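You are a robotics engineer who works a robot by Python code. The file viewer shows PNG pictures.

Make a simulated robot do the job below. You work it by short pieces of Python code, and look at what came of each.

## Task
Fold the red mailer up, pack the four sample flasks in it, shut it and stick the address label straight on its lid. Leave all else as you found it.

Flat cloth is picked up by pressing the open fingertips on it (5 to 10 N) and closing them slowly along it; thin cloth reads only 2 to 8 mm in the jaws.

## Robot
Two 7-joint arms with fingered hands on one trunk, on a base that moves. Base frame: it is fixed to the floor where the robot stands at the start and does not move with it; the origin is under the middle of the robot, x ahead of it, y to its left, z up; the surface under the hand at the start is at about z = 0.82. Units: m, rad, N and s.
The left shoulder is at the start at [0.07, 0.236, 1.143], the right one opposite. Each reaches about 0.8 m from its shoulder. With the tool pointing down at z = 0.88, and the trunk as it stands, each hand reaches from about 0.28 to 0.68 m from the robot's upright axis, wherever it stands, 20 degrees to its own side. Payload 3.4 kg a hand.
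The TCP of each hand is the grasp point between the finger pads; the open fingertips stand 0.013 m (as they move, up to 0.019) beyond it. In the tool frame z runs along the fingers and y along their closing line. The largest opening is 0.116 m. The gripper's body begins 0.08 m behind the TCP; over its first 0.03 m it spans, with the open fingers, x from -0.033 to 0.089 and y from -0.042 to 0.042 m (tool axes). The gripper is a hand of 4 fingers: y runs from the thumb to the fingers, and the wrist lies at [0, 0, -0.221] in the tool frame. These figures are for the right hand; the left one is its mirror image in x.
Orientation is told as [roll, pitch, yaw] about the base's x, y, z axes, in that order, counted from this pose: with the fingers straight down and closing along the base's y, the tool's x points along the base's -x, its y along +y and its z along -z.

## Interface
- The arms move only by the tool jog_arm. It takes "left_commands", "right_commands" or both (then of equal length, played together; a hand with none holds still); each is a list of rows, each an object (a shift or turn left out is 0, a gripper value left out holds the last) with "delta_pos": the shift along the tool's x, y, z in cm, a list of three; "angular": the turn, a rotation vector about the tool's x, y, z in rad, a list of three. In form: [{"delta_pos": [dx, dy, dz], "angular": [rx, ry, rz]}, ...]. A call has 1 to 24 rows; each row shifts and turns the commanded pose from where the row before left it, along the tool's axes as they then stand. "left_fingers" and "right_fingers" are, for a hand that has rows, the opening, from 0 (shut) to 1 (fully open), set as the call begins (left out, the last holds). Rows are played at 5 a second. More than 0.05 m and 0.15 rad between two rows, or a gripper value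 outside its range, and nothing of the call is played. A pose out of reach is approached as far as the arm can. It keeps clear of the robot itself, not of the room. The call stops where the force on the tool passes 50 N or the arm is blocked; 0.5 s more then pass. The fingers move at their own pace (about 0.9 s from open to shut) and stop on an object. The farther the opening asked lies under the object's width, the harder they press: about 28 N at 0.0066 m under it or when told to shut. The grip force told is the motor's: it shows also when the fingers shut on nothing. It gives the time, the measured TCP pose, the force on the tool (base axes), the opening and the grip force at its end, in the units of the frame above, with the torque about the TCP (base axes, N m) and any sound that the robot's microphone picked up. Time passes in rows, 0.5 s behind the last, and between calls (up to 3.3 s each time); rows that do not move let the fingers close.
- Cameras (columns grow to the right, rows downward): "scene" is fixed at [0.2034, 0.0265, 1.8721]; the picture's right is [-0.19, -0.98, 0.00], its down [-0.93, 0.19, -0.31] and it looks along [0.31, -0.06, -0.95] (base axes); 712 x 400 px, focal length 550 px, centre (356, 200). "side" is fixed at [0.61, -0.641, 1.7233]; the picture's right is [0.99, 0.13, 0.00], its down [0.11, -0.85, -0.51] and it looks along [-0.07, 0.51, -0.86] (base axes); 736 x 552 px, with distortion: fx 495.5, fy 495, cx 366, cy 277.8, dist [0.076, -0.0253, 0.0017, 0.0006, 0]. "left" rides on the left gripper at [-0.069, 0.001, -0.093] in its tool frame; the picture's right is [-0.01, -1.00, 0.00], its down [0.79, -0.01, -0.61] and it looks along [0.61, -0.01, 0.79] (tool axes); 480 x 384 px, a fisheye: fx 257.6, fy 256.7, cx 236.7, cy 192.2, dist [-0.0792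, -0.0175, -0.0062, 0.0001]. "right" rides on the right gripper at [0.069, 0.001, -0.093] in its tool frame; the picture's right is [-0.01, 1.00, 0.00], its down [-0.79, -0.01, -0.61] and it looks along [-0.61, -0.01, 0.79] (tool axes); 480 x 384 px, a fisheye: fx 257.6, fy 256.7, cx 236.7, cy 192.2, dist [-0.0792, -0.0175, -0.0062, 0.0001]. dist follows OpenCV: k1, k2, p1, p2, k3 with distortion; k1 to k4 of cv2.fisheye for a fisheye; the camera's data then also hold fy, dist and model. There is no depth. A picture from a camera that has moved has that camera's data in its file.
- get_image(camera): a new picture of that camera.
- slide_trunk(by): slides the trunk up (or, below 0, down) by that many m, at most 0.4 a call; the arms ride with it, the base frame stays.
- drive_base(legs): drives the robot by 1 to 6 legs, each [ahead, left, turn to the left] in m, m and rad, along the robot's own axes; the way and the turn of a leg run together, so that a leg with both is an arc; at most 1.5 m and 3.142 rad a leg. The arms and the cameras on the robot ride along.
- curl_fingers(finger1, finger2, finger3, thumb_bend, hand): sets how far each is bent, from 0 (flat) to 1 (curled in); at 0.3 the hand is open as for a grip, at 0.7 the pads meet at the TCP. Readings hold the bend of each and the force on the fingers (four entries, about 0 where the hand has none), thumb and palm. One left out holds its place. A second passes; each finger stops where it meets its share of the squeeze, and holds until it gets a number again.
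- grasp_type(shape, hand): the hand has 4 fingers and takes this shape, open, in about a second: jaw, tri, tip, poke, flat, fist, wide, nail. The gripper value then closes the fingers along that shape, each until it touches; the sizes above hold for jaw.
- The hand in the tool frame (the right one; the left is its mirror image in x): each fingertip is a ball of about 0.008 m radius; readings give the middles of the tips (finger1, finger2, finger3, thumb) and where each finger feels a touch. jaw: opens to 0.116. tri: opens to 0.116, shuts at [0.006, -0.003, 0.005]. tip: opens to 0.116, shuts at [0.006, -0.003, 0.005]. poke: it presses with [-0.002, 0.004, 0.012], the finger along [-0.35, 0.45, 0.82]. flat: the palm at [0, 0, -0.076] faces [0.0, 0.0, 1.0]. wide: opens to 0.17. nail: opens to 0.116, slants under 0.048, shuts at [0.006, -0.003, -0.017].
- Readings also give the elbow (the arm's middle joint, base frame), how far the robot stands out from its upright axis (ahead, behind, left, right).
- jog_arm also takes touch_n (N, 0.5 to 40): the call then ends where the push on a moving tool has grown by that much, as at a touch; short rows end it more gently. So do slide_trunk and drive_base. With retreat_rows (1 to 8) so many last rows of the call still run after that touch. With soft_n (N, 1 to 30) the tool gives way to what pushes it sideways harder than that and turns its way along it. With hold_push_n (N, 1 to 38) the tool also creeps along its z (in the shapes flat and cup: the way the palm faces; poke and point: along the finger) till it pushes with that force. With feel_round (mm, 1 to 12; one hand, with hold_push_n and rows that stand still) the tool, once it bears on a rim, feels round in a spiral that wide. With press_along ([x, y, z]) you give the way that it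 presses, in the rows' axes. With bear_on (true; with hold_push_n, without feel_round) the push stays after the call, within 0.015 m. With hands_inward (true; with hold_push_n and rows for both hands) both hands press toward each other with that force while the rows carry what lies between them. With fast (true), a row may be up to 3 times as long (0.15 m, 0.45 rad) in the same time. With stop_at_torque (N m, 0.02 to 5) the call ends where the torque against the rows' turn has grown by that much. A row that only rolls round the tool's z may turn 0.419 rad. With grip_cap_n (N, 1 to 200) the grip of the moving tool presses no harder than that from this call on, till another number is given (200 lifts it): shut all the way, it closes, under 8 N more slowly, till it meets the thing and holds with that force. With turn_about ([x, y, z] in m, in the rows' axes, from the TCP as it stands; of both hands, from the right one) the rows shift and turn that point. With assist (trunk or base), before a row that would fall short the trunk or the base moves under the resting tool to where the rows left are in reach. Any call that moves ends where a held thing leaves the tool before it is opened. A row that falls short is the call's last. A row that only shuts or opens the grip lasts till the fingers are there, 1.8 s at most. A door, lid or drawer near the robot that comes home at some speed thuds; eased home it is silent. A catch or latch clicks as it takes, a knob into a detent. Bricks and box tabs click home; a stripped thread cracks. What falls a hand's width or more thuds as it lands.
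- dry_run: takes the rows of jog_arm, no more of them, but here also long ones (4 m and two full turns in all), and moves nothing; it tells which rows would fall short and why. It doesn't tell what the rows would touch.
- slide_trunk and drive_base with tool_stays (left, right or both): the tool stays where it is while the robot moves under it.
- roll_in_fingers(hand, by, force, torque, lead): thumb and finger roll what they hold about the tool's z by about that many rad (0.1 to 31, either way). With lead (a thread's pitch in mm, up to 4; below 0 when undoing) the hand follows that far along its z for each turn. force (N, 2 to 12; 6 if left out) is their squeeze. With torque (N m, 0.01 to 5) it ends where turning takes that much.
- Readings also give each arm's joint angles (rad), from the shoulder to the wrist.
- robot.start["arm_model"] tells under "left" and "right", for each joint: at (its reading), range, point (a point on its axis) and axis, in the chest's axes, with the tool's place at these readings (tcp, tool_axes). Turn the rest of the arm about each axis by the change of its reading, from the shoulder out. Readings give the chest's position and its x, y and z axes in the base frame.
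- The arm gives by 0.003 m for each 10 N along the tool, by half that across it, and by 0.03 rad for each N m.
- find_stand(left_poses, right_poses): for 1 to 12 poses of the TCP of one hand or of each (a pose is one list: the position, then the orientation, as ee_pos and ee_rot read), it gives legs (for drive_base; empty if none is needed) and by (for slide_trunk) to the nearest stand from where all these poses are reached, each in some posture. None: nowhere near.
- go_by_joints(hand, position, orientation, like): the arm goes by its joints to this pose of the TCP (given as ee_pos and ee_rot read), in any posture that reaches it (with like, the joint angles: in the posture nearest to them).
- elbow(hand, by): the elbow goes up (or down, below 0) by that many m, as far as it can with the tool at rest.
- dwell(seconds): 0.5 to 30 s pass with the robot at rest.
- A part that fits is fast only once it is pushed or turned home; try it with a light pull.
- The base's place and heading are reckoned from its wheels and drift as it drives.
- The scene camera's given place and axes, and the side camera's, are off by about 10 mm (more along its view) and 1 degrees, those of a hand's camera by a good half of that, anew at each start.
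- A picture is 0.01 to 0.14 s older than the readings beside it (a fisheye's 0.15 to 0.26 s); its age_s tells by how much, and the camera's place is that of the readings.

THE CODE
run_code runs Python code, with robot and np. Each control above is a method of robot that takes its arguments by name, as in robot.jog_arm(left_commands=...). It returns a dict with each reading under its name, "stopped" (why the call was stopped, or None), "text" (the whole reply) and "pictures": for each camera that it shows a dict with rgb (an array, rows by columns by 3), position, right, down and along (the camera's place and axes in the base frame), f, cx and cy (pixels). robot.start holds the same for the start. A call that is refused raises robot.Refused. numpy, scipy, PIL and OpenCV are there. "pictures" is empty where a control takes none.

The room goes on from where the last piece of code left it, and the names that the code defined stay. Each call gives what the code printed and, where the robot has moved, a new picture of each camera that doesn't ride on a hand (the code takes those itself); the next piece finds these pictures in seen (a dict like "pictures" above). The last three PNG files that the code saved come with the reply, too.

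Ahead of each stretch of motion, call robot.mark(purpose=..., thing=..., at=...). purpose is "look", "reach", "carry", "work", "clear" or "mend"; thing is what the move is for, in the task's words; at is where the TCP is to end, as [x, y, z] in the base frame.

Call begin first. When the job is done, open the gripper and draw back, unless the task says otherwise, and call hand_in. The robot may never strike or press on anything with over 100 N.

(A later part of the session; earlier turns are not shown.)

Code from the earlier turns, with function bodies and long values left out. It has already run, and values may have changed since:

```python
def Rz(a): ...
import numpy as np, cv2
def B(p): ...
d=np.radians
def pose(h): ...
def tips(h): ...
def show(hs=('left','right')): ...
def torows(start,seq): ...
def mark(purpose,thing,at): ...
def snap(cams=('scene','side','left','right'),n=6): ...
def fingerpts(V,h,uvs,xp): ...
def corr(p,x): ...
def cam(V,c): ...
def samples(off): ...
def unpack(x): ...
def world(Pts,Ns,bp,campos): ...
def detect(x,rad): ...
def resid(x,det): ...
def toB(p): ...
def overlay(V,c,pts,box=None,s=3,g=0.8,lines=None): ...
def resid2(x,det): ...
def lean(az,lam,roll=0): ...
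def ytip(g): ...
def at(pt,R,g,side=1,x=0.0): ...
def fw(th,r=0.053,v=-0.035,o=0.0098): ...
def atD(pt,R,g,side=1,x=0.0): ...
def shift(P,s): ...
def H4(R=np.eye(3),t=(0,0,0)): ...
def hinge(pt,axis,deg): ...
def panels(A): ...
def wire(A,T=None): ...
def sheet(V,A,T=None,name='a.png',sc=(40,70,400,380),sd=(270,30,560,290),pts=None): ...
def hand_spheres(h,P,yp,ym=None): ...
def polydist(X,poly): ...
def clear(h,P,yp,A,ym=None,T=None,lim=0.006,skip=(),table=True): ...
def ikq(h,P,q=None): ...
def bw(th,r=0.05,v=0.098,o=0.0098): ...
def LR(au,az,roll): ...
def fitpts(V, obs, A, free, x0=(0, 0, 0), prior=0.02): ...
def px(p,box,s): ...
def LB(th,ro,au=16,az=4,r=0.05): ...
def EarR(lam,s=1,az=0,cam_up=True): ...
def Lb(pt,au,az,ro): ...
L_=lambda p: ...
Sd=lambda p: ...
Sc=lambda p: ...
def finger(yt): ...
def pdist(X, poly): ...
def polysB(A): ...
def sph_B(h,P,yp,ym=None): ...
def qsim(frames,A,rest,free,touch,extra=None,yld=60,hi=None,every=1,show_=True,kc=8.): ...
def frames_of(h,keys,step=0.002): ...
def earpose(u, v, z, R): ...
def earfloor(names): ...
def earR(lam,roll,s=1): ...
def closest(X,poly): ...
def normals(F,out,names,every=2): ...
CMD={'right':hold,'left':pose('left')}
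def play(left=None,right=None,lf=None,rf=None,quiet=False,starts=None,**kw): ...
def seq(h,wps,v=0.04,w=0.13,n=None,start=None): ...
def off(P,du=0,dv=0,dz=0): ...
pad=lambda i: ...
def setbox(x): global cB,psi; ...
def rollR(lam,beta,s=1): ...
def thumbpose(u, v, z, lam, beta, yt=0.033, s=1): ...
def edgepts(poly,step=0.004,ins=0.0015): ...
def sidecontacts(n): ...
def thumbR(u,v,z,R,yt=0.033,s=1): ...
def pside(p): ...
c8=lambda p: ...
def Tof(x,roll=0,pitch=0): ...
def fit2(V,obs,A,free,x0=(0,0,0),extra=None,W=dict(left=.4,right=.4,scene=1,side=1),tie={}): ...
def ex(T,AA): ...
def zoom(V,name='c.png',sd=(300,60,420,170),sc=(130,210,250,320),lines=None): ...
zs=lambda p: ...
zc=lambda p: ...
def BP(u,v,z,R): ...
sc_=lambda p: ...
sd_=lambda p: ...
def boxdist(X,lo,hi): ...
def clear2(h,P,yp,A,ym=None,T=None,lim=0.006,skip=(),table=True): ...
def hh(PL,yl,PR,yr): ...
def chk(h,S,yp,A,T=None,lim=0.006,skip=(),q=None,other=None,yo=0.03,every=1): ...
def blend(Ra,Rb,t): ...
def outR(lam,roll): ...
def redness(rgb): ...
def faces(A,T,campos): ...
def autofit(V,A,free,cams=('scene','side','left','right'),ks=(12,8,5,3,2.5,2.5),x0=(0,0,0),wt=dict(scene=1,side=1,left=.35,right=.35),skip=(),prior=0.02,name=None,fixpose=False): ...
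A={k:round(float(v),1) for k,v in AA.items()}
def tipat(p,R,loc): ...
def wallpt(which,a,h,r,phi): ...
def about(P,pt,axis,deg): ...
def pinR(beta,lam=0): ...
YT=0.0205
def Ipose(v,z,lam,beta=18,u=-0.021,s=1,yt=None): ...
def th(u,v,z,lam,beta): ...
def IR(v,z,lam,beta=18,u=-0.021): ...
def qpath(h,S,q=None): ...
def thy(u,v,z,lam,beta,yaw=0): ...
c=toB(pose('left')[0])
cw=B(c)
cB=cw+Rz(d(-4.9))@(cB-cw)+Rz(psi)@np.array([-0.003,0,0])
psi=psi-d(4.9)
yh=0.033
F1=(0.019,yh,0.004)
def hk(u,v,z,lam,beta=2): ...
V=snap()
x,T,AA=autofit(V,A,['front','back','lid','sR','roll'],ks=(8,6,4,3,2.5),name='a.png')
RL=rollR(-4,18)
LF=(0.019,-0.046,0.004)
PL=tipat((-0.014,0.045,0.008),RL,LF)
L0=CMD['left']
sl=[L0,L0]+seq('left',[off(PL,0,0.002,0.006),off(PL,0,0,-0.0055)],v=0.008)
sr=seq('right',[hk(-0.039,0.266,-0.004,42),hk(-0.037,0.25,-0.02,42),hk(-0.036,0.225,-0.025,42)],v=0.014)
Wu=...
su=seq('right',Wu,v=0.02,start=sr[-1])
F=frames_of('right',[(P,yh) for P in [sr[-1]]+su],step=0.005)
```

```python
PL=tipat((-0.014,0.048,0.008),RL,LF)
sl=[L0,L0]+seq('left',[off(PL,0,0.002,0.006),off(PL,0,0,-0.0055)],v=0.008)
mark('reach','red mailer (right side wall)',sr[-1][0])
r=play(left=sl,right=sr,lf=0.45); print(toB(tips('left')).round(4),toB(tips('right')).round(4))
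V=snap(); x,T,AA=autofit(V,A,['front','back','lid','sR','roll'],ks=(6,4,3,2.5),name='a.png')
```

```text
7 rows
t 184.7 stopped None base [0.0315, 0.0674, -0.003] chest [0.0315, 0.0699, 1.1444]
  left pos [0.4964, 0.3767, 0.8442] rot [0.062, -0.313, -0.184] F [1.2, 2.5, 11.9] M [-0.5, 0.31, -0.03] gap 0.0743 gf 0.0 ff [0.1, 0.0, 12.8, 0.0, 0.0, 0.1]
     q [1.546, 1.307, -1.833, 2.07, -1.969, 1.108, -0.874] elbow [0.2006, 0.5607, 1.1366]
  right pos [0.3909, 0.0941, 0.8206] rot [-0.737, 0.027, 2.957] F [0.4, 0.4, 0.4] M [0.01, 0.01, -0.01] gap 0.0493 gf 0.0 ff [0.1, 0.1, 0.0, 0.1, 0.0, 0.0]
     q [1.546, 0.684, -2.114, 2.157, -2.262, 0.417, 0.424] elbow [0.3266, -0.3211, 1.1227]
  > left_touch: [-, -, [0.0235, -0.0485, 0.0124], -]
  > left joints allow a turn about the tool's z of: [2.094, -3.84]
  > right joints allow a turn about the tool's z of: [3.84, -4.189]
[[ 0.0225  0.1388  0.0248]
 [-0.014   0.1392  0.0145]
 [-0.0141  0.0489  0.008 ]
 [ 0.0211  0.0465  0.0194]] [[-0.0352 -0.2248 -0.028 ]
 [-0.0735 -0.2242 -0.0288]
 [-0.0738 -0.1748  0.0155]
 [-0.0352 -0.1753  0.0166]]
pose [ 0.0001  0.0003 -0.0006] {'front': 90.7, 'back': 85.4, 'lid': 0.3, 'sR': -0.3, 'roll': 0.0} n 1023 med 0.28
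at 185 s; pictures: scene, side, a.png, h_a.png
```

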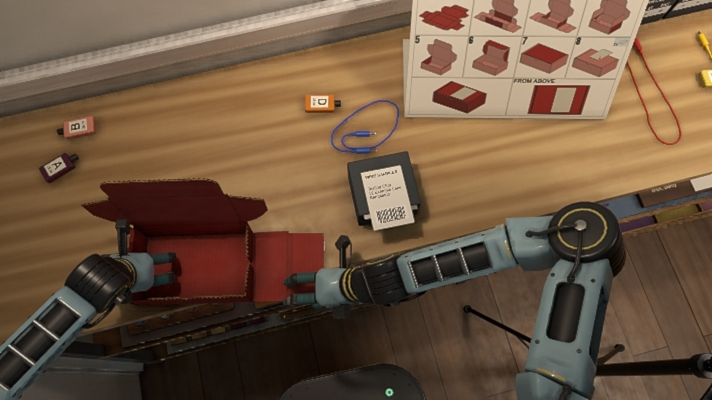

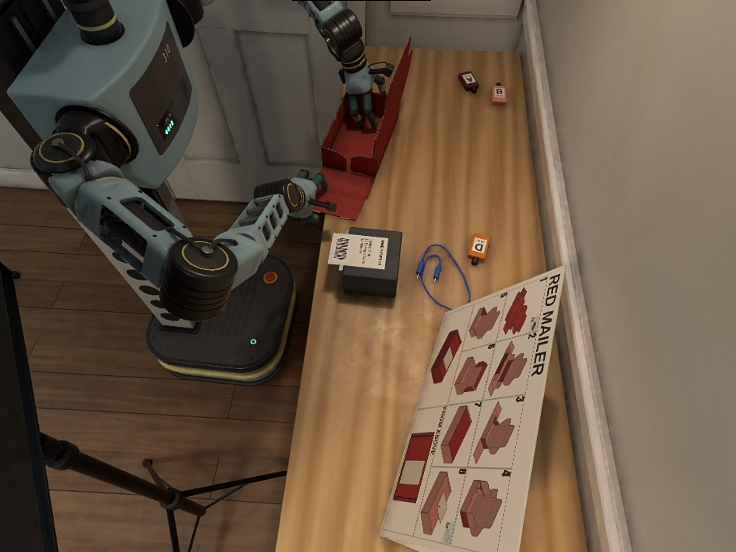

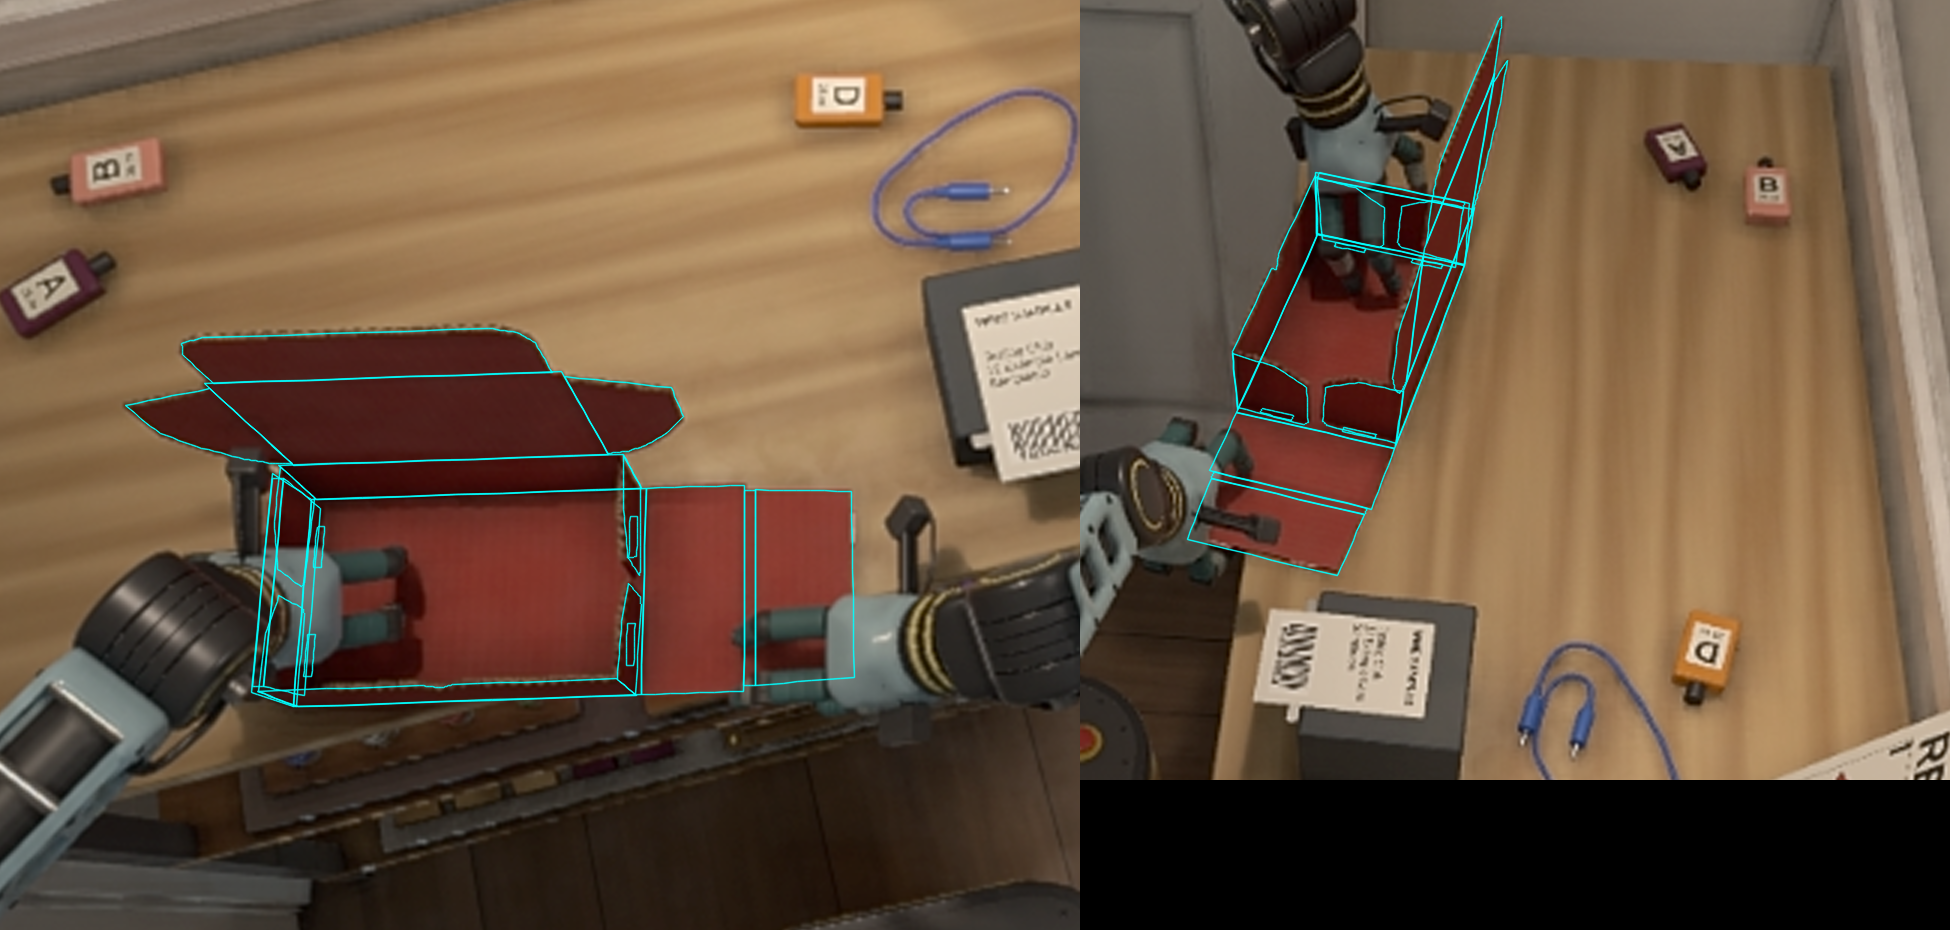

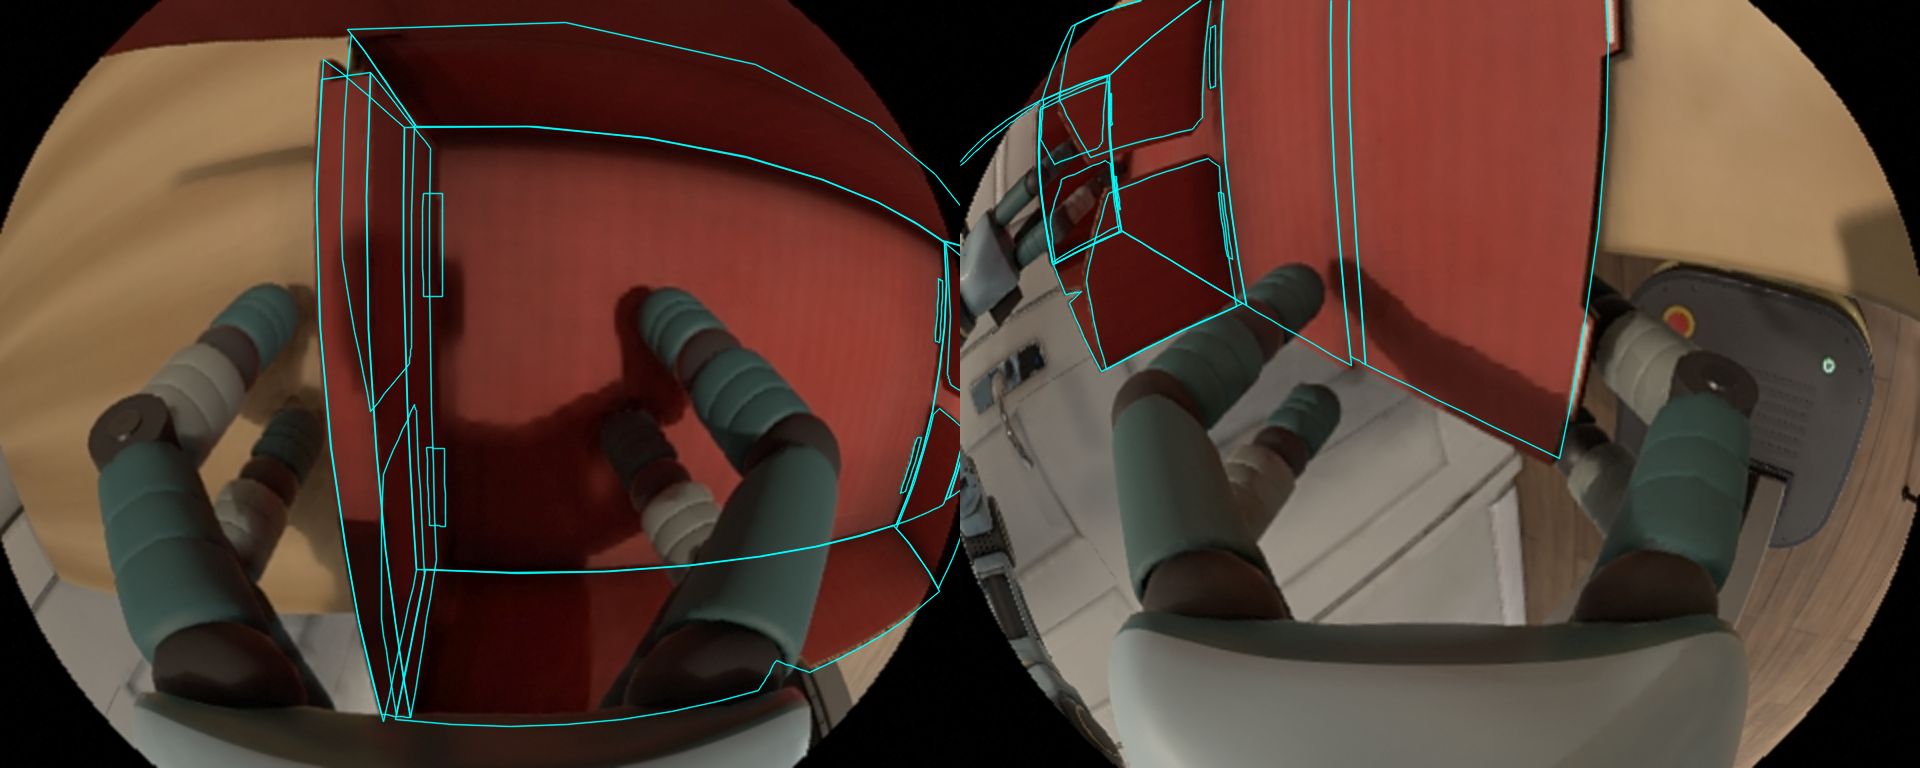

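```python
setbox(x)
su=seq('right',Wu,v=0.018)
mark('work','red mailer (right side wall)',su[-1][0])
r=play(left=[off(CMD['left'],0,0,-0.002)],right=su); print(toB(tips('right')).round(4))
V=snap(); x,T,AA=autofit(V,{**A,'sR':90,'t1R':20,'t2R':18},['front','back','lid','sR','t2R','roll'],ks=(6,4,3,2.5),name='a.png')
```

```text
box [0.4785 0.2858 0.823 ] -0.1661
14 rows
t 188.2 stopped None base [0.0315, 0.0673, -0.003] chest [0.0307, 0.0699, 1.1436]
  left pos [0.4979, 0.3777, 0.8453] rot [0.056, -0.309, -0.185] F [1.7, 6.8, 16.4] M [-0.67, 0.41, -0.1] gap 0.0753 gf 0.0 ff [0.1, 0.0, 17.2, 0.0, 0.1, 0.0]
     q [1.534, 1.309, -1.819, 2.063, -1.96, 1.11, -0.888] elbow [0.2, 0.564, 1.1342]
  right pos [0.4136, 0.235, 0.9472] rot [-0.453, 0.03, 2.966] F [-1.7, -2.3, 0.6] M [-0.11, 0.04, -0.08] gap 0.0498 gf 0.1 ff [2.9, 0.0, 0.0, 0.0, 0.0, 0.1]
     q [1.892, 0.052, -1.843, 1.71, -1.414, 0.85, 0.237] elbow [0.3614, -0.1545, 1.2233]
  > left_touch: [-, -, [0.023, -0.0494, 0.013], -]
  > right_touch: [[0.0181, 0.031, 0.01], -, -, -]
  > left joints allow a turn about the tool's z of: [2.094, -3.84]
  > right joints allow a turn about the tool's z of: [3.316, -3.142]
[[-0.0363 -0.0904  0.1046]
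 [-0.0744 -0.0884  0.1047]
 [-0.0747 -0.0285  0.1334]
 [-0.0361 -0.0287  0.1345]]
pose [-0.0003 -0.0001 -0.0015] {'front': 90.8, 'back': 85.3, 'lid': 0.4, 'sR': 92.5, 't2R': 10.5, 'roll': 0.0} n 872 med 0.31
at 188 s; pictures: scene, side, a.png, h_a.png
```

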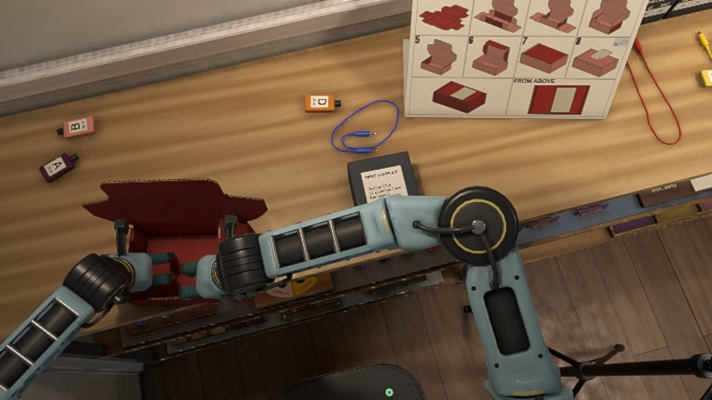

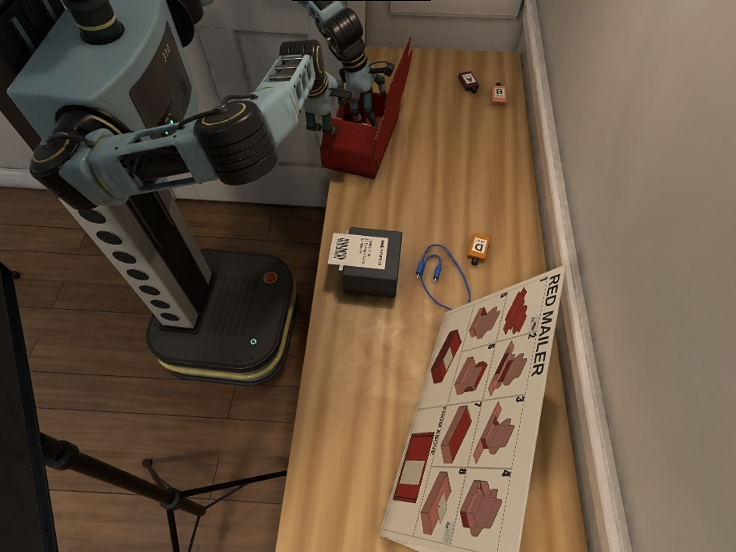

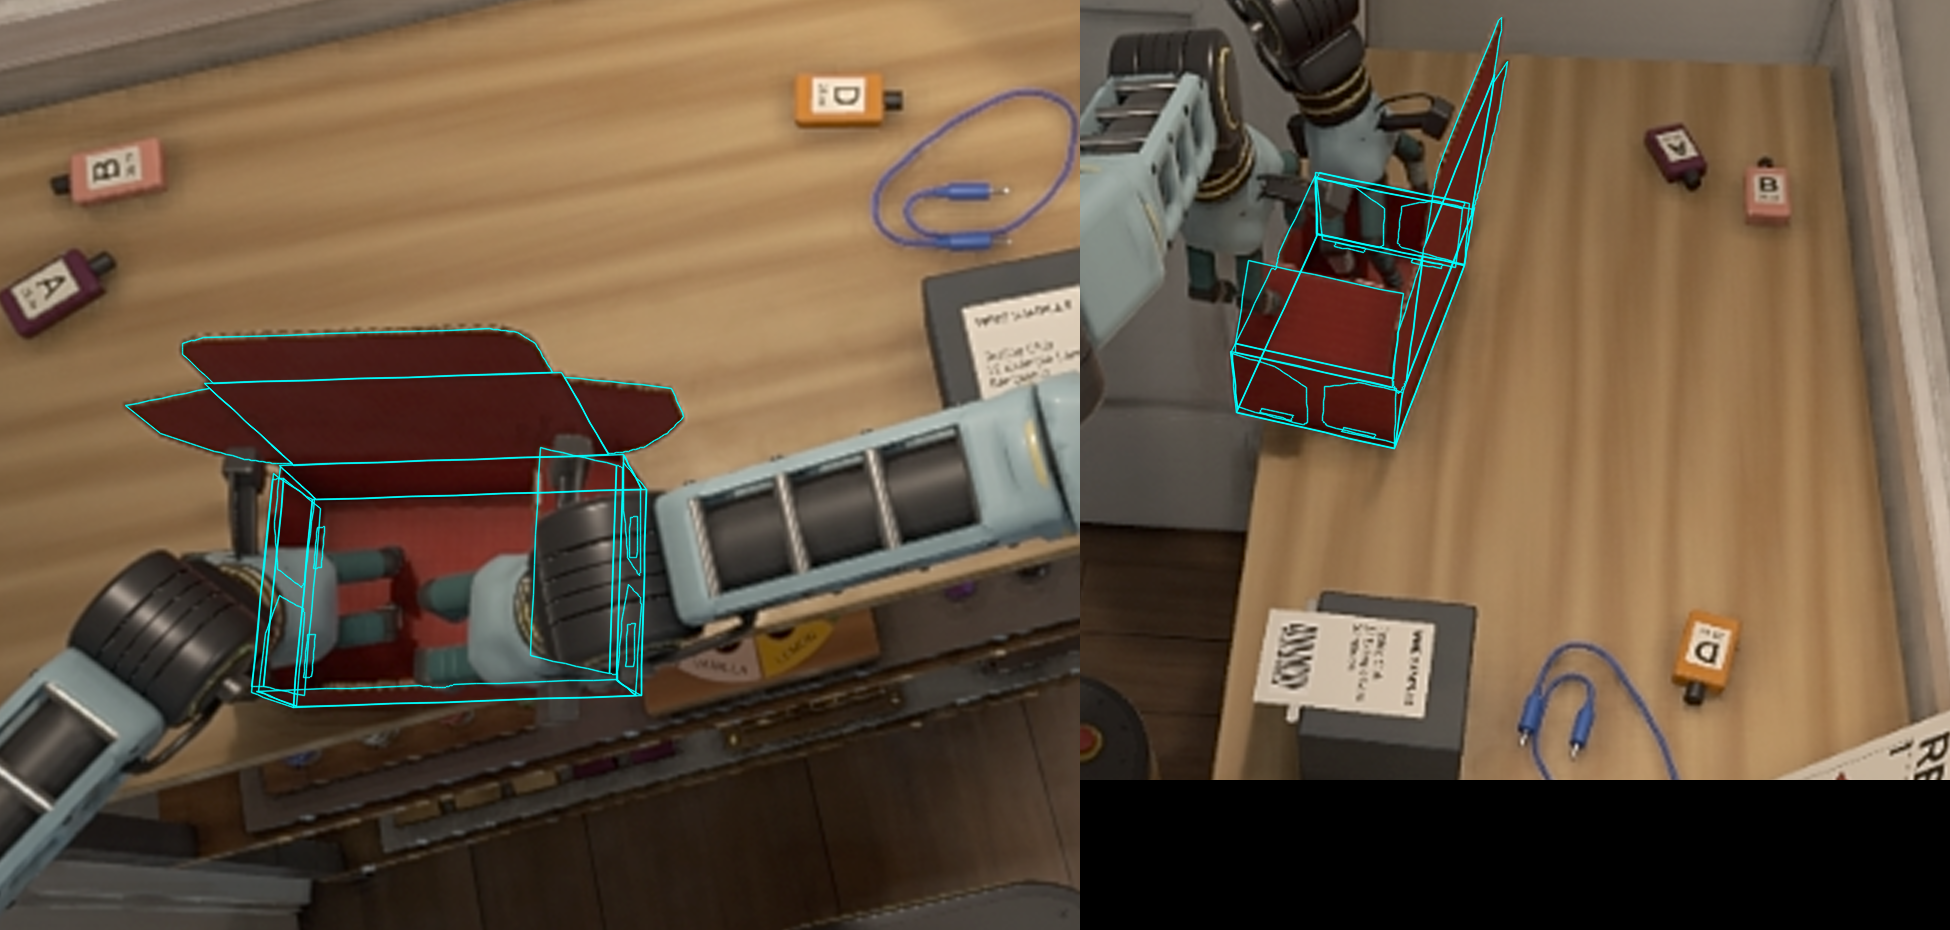

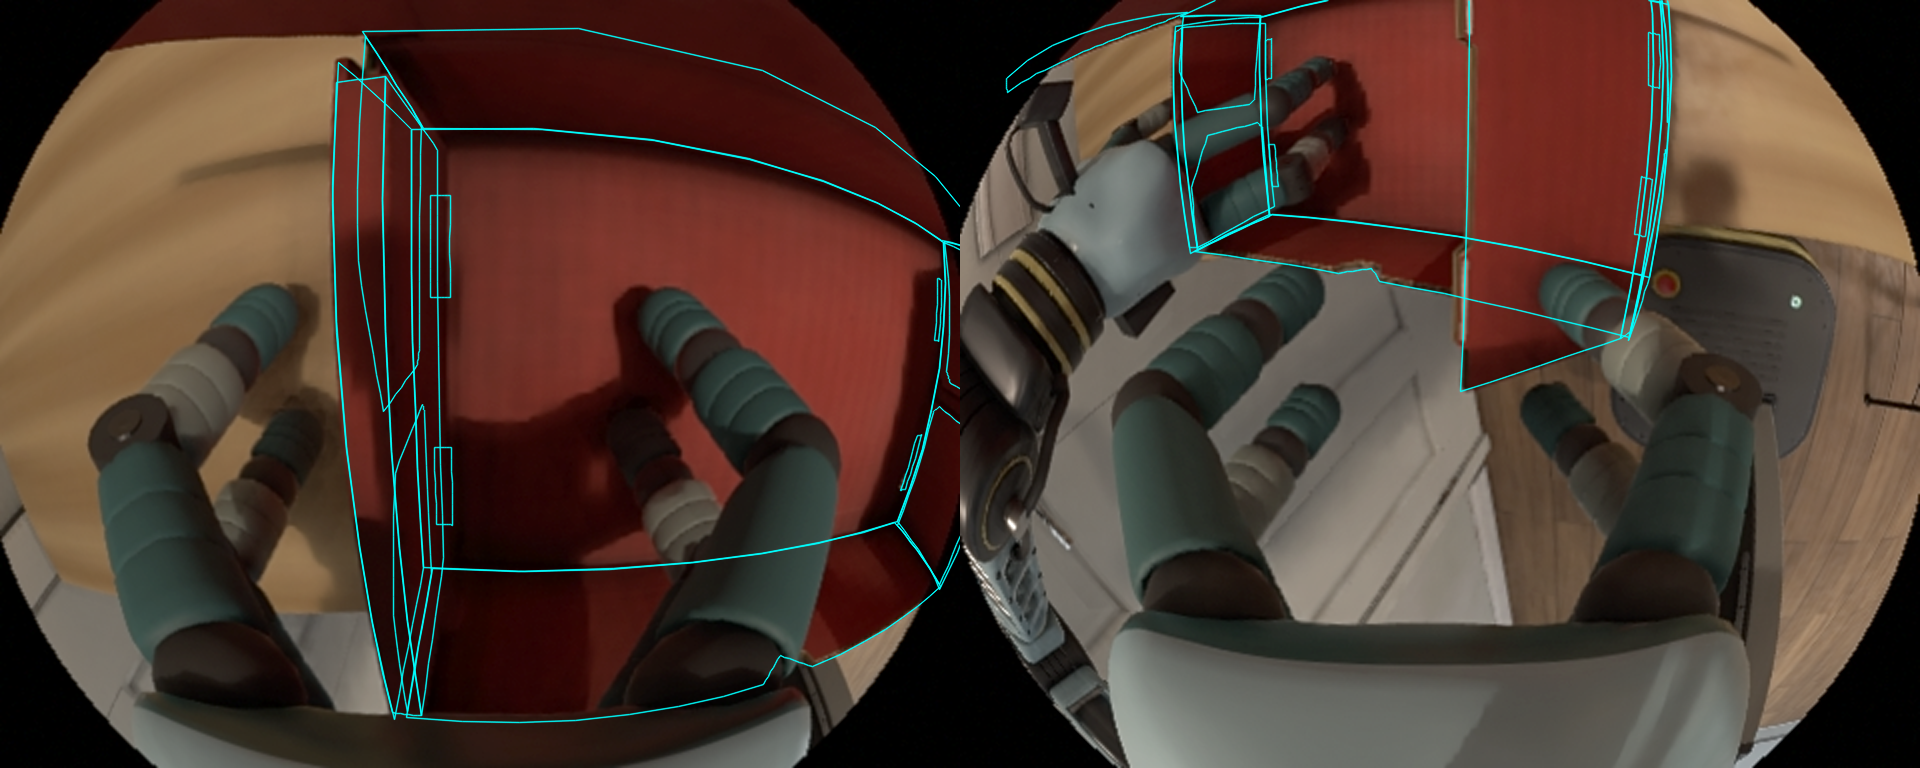

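```python
setbox(x)
W=[hk(-0.036,0.125,0.114,28),hk(-0.036,0.165,0.112,31),hk(-0.034,0.205,0.104,35,4),tipat((-0.026,-0.195,0.133),pinR(13,38),(-0.019,-yh,0.002))]
s=seq('right',W,v=0.026)
for sr_,t in((46,7),(52,10)): print(sr_); chk('right',s,yh,{**A,'sR':sr_,'t1R':t,'t2R':t},lim=0.012)
mark('reach','red mailer (right inner wall)',s[-1][0])
r=play(right=s); print(toB(tips('right')).round(4))
V=snap(); x,T,AA=autofit(V,{**A,'sR':47,'t1R':6,'t2R':6},['front','back','lid','sR','t2R'],ks=(10,7,5,3,2.5),name='a.png')
```

```text
box [0.4782 0.2858 0.823 ] -0.1676
46
0 [-0.055 -0.075  0.129] e0 j4 1.77 j6 0.83 j7 0.25 el -0.17 |  | 
1 [-0.055 -0.101  0.132] e0 j4 1.89 j6 0.80 j7 0.27 el -0.2 |  | 
2 [-0.055 -0.126  0.132] e0 j4 2.00 j6 0.76 j7 0.28 el -0.23 |  | 
3 [-0.055 -0.152  0.13 ] e0 j4 2.11 j6 0.71 j7 0.31 el -0.26 | f1d-t2R:3 f1t-t2R:3 f2d-t2R:8 f2t-t2R:8 | 
4 [-0.054 -0.177  0.125] e0 j4 2.21 j6 0.66 j7 0.34 el -0.29 | f1t-t2R:4 f2t-t2R:7 | 
5 [-0.044 -0.199  0.122] e0 j4 2.29 j6 0.64 j7 0.41 el -0.31 |  | 
6 [-0.024 -0.216  0.119] e0 j4 2.31 j6 0.63 j7 0.44 el -0.33 |  | 
7 [-0.008 -0.225  0.118] e0 j4 2.31 j6 0.61 j7 0.43 el -0.34 |  | 
52
0 [-0.055 -0.075  0.129] e0 j4 1.77 j6 0.83 j7 0.25 el -0.17 |  | 
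1 [-0.055 -0.101  0.132] e0 j4 1.89 j6 0.80 j7 0.27 el -0.2 |  | 
2 [-0.055 -0.126  0.132] e0 j4 2.00 j6 0.76 j7 0.28 el -0.23 | f1d-t2R:0 f1t-t2R:7 f2d-t2R:7 f2t-t2R:12 | 
3 [-0.055 -0.152  0.13 ] e0 j4 2.11 j6 0.71 j7 0.31 el -0.26 | f1d-t2R:7 f1t-t2R:-1 f2d-t2R:11 f2t-t2R:5 | 
4 [-0.054 -0.177  0.125] e0 j4 2.21 j6 0.66 j7 0.34 el -0.29 |  | 
5 [-0.044 -0.199  0.122] e0 j4 2.29 j6 0.64 j7 0.41 el -0.31 | f3t-t2R:12 | 
6 [-0.024 -0.216  0.119] e0 j4 2.31 j6 0.63 j7 0.44 el -0.33 |  | 
7 [-0.008 -0.225  0.118] e0 j4 2.31 j6 0.61 j7 0.43 el -0.34 |  | 
8 rows
t 191.3 stopped None base [0.0315, 0.0673, -0.003] chest [0.0311, 0.0683, 1.1455]
  right pos [0.4336, 0.0663, 0.9402] rot [-0.676, 0.17, 2.838] F [-0.5, -0.5, -0.4] M [0.01, -0.02, -0.01] gap 0.0496 gf 0.1 ff [0.1, 0.1, 0.0, 0.0, 0.1, 0.0]
     q [1.969, 0.757, -2.084, 2.309, -1.965, 0.611, 0.436] elbow [0.3022, -0.3387, 1.2149]
  > left_touch: [-, -, [0.0228, -0.0474, 0.0131], -]
  > right joints allow a turn about the tool's z of: [2.793, -4.363]
[[ 0.0123 -0.2502  0.0968]
 [-0.025  -0.2445  0.0897]
 [-0.0248 -0.192   0.1304]
 [ 0.0129 -0.1969  0.1369]]
pose [-0.0001  0.0016 -0.0042] {'front': 91.1, 'back': 85.5, 'lid': 0.2, 'sR': 46.2, 't2R': -5.3} n 1064 med 0.34
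at 192 s; pictures: scene, side, a.png, h_a.png
```

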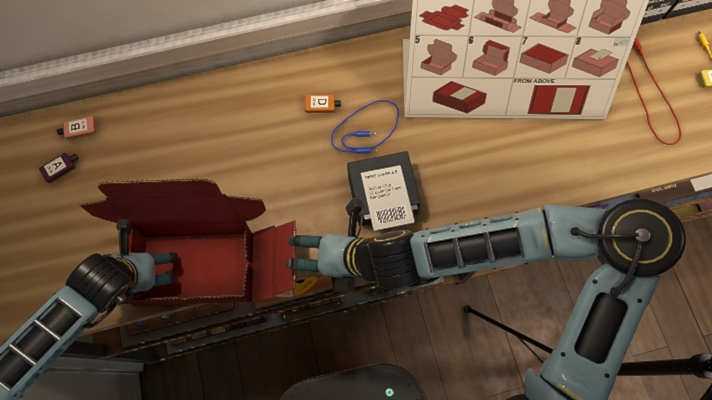

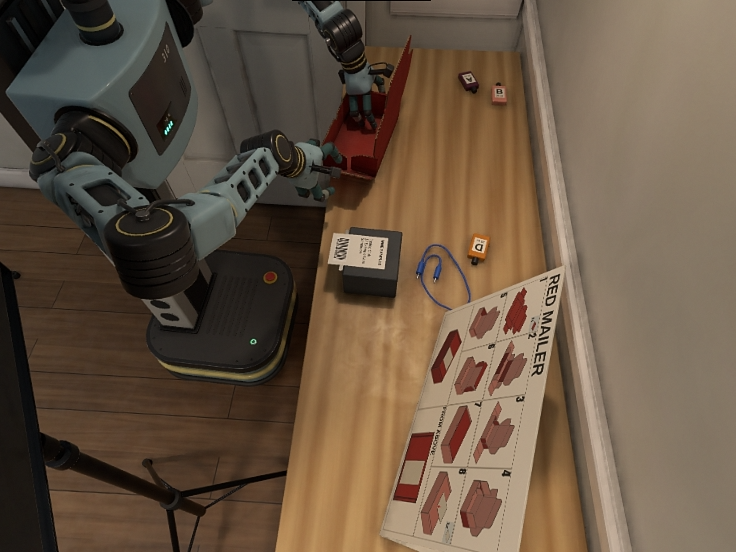

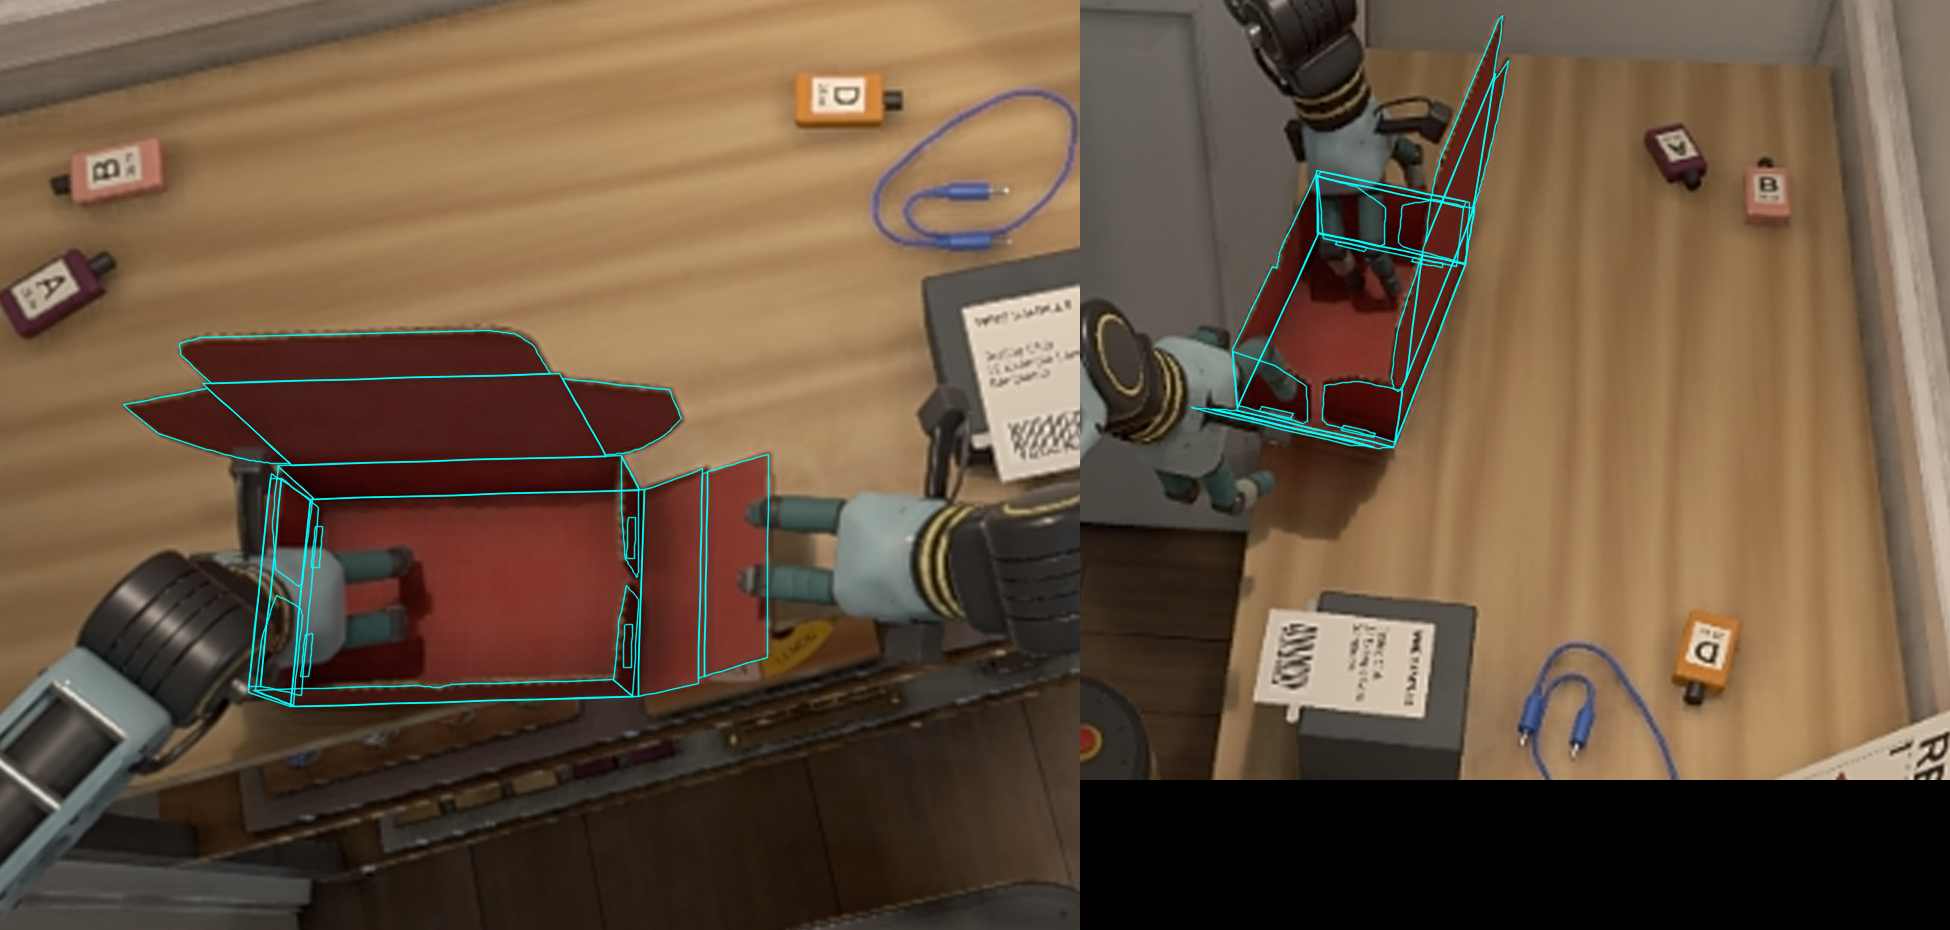

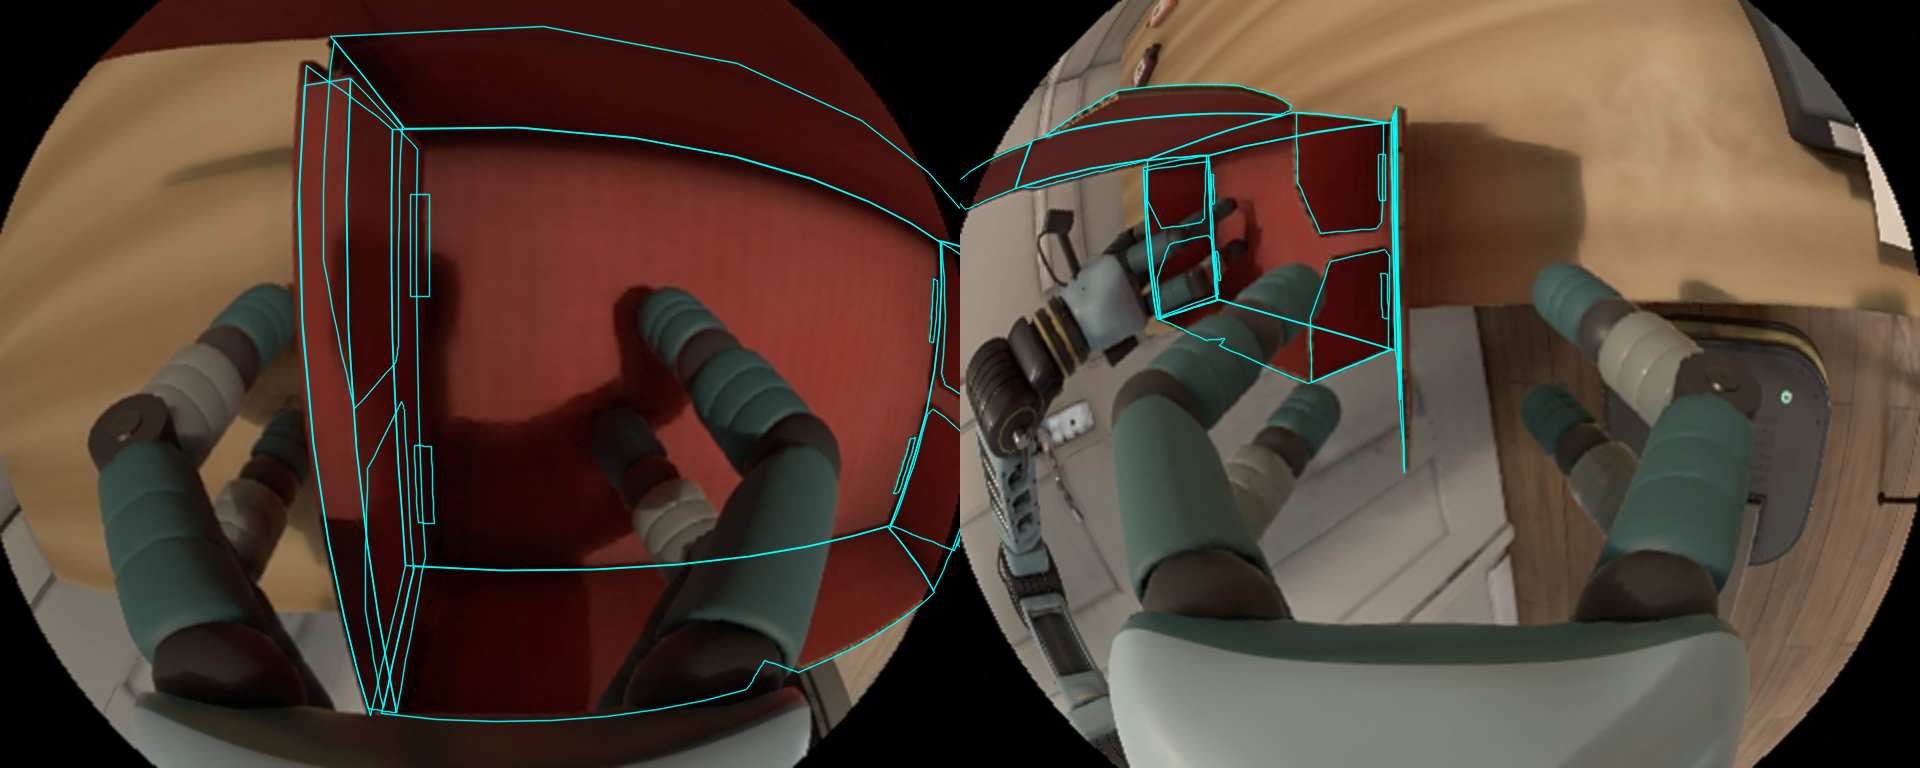

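```python
setbox(x); A.update(sR=46,t1R=0.5,t2R=0.5)
W1=[IR(0.222,0.112,42,13),IR(0.223,0.088,45,13),IR(0.212,0.072,45,13)]
s1=seq('right',W1,v=0.02); q=chk('right',s1,YT,A,lim=0.012)
W2=[IR(0.19,0.08,44,14),IR(0.172,0.093,41,15),IR(0.153,0.103,34,17),IR(0.132,0.107,26),IR(0.11,0.108,19),IR(0.091,0.104,14),IR(0.079,0.092,9),IR(0.0765,0.0785,5),IR(0.0785,0.068,2)]
s2=seq('right',W2,v=0.014,start=s1[-1]); q=chk('right',s2,YT,A,lim=0.012,skip=('sR','t1R','t2R'),other=[pose('left')],yo=0.046,q=q,every=2)
print(robot.dry_run(right_commands=torows(CMD['right'],s1+s2))['text'].split('\n')[0][:300],len(s1+s2))
F=frames_of('right',[(P,YT) for P in [s1[-1]]+s2],step=0.005)
out,rs=qsim(F,A,dict(sR=46,t1R=0,t2R=0),['sR','t1R','t2R'],['sR','t1R','t2R'],yld=45,hi=dict(sR=92,t1R=100),every=4)
```

```text
box [0.4784 0.2874 0.823 ] -0.1719
0 [-0.004 -0.235  0.112] e0 j4 2.32 j6 0.58 j7 0.44 el -0.35 |  | 
1 [-0.003 -0.242  0.1  ] e0 j4 2.33 j6 0.52 j7 0.46 el -0.36 |  | 
2 [-0.003 -0.242  0.083] e0 j4 2.31 j6 0.49 j7 0.50 el -0.36 | f3t-t2R:11 | 
3 [-0.003 -0.238  0.069] e0 j4 2.29 j6 0.48 j7 0.54 el -0.36 | f3d-t2R:11 | 
4 [-0.003 -0.231  0.062] e0 j4 2.27 j6 0.49 j7 0.57 el -0.36 | f3d-t2R:5 thd-t2R:10 | 
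0 [-0.003 -0.223  0.064] e0 j4 2.26 j6 0.52 j7 0.60 el -0.35 |  | f3p/f3t:221
2 [-0.003 -0.199  0.078] e0 j4 2.24 j6 0.61 j7 0.64 el -0.32 |  | thp/f3t:198
4 [-0.003 -0.178  0.096] e0 j4 2.18 j6 0.76 j7 0.65 el -0.28 |  | thp/f3t:178
6 [-0.004 -0.152  0.105] e0 j4 2.03 j6 0.92 j7 0.57 el -0.23 |  | wrist/f3p:150
8 [-0.004 -0.124  0.108] e0 j4 1.83 j6 1.04 j7 0.45 el -0.17 |  | wrist/f3p:119
10 [-0.004 -0.101  0.097] e0 j4 1.61 j6 1.15 j7 0.34 el -0.12 |  | palm/f3p:92
12 [-0.004 -0.099  0.075] e0 j4 1.47 j6 1.24 j7 0.27 el -0.09 | f2t-eFR:6 | wrist/wrist:72
every row is in reach 18
0 sR=46 t1R=0 t2R=0 | 
4 sR=52 t1R=2 t2R=2 | f3d-t2R 0.1N
8 sR=57 t1R=4 t2R=4 | f3d-t2R 0.2N
12 sR=62 t1R=5 t2R=5 | f3d-t2R 0.2N
16 sR=66 t1R=7 t2R=6 | f3d-t2R 0.3N
20 sR=71 t1R=9 t2R=8 | f3d-t2R 0.4N
24 sR=78 t1R=10 t2R=9 | f3d-t2R 0.5N
28 sR=85 t1R=10 t2R=9 | f3t-t2R 0.7N
32 sR=91 t1R=12 t2R=10 | f3t-t2R 0.9N
36 sR=92 t1R=22 t2R=18 | f3t-t2R 1.5N
40 sR=92 t1R=35 t2R=29 | f3t-t2R 2.7N
44 sR=92 t1R=51 t2R=41 | f3t-t2R 4.8N
47 sR=89 t1R=70 t2R=42 | f2t-sR 0.5N, f2t-t1R 0.5N, f3t-t2R 5.1N
at 192 s; pictures: scene, side
```

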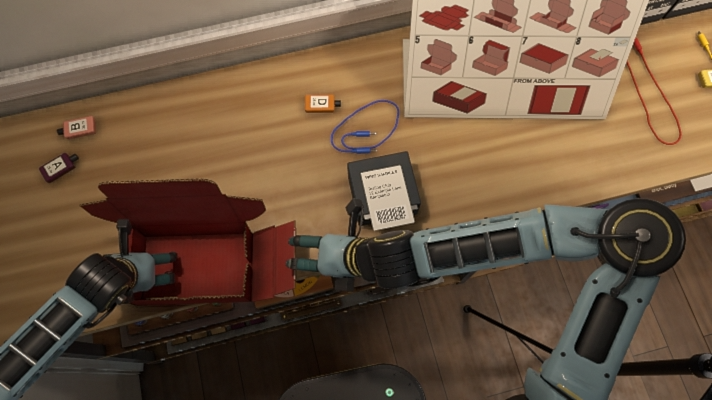

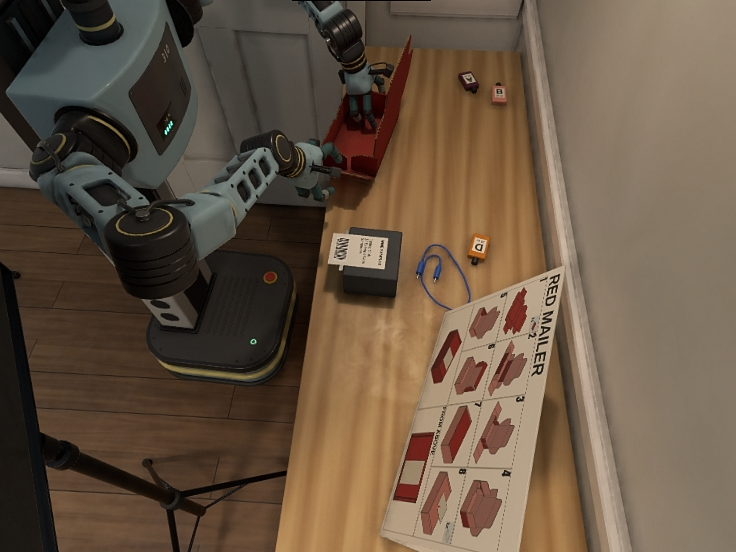

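```python
W2=[IR(0.19,0.08,45,14),IR(0.172,0.093,45,15),IR(0.153,0.103,40,17),IR(0.132,0.107,31),IR(0.11,0.108,22),IR(0.091,0.104,15),IR(0.08,0.093,10)]
s2=seq('right',W2,v=0.014,start=s1[-1])
mark('work','red mailer (right inner wall)',s2[-1][0])
r=play(right=s1+s2,rf=0.2155); print(toB(tips('right')).round(4)); show(('left',))
V=snap(); x,T,AA=autofit(V,{**A,'sR':91,'t1R':32,'t2R':28},['front','back','lid','sR','t2R'],ks=(6,4,3,2.5),name='a.png')
```

```text
17 rows
t 195.8 stopped None base [0.0315, 0.0673, -0.003] chest [0.0307, 0.0688, 1.1461]
  right pos [0.4567, 0.1892, 0.9202] rot [-0.183, 0.307, 2.918] F [0.2, -1.2, 3.6] M [0.05, 0.08, 0.03] gap 0.0276 gf 0.2 ff [0.0, 0.0, 3.4, 0.1, 0.0, 0.0]
     q [1.855, -0.045, -1.866, 1.641, -1.665, 1.171, 0.353] elbow [0.3641, -0.1268, 1.2168]
  > left_touch: [-, -, [0.0233, -0.049, 0.0114], -]
  > right_touch: [-, -, [-0.0227, -0.0245, 0.0142], -]
  > right joints allow a turn about the tool's z of: [2.618, -3.316]
[[ 0.0145 -0.1202  0.0962]
 [-0.0206 -0.1192  0.0833]
 [-0.022  -0.0773  0.091 ]
 [ 0.0144 -0.0795  0.103 ]]
t 195.8 stopped None base [0.0315, 0.0673, -0.003] chest [0.0307, 0.0688, 1.1461]
  left pos [0.4976, 0.3745, 0.844] rot [0.051, -0.31, -0.184] F [0.7, -2.5, 14.7] M [-0.69, 0.34, 0.09] gap 0.0746 gf 0.0 ff [0.1, 0.1, 14.0, 0.0, 0.0, 0.0]
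     q [1.525, 1.304, -1.822, 2.063, -1.969, 1.1, -0.876] elbow [0.1966, 0.5613, 1.1345]
  > left_touch: [-, -, [0.0233, -0.049, 0.0114], -]
  > right_touch: [-, -, [-0.0227, -0.0245, 0.0142], -]
  > right joints allow a turn about the tool's z of: [2.618, -3.316]
pose [ 0.0004  0.0087 -0.0187] {'front': 89.4, 'back': 85.7, 'lid': 0.2, 'sR': 299.9, 't2R': 67.5} n 702 med 0.39
at 196 s; pictures: scene, side, a.png, h_a.png
```

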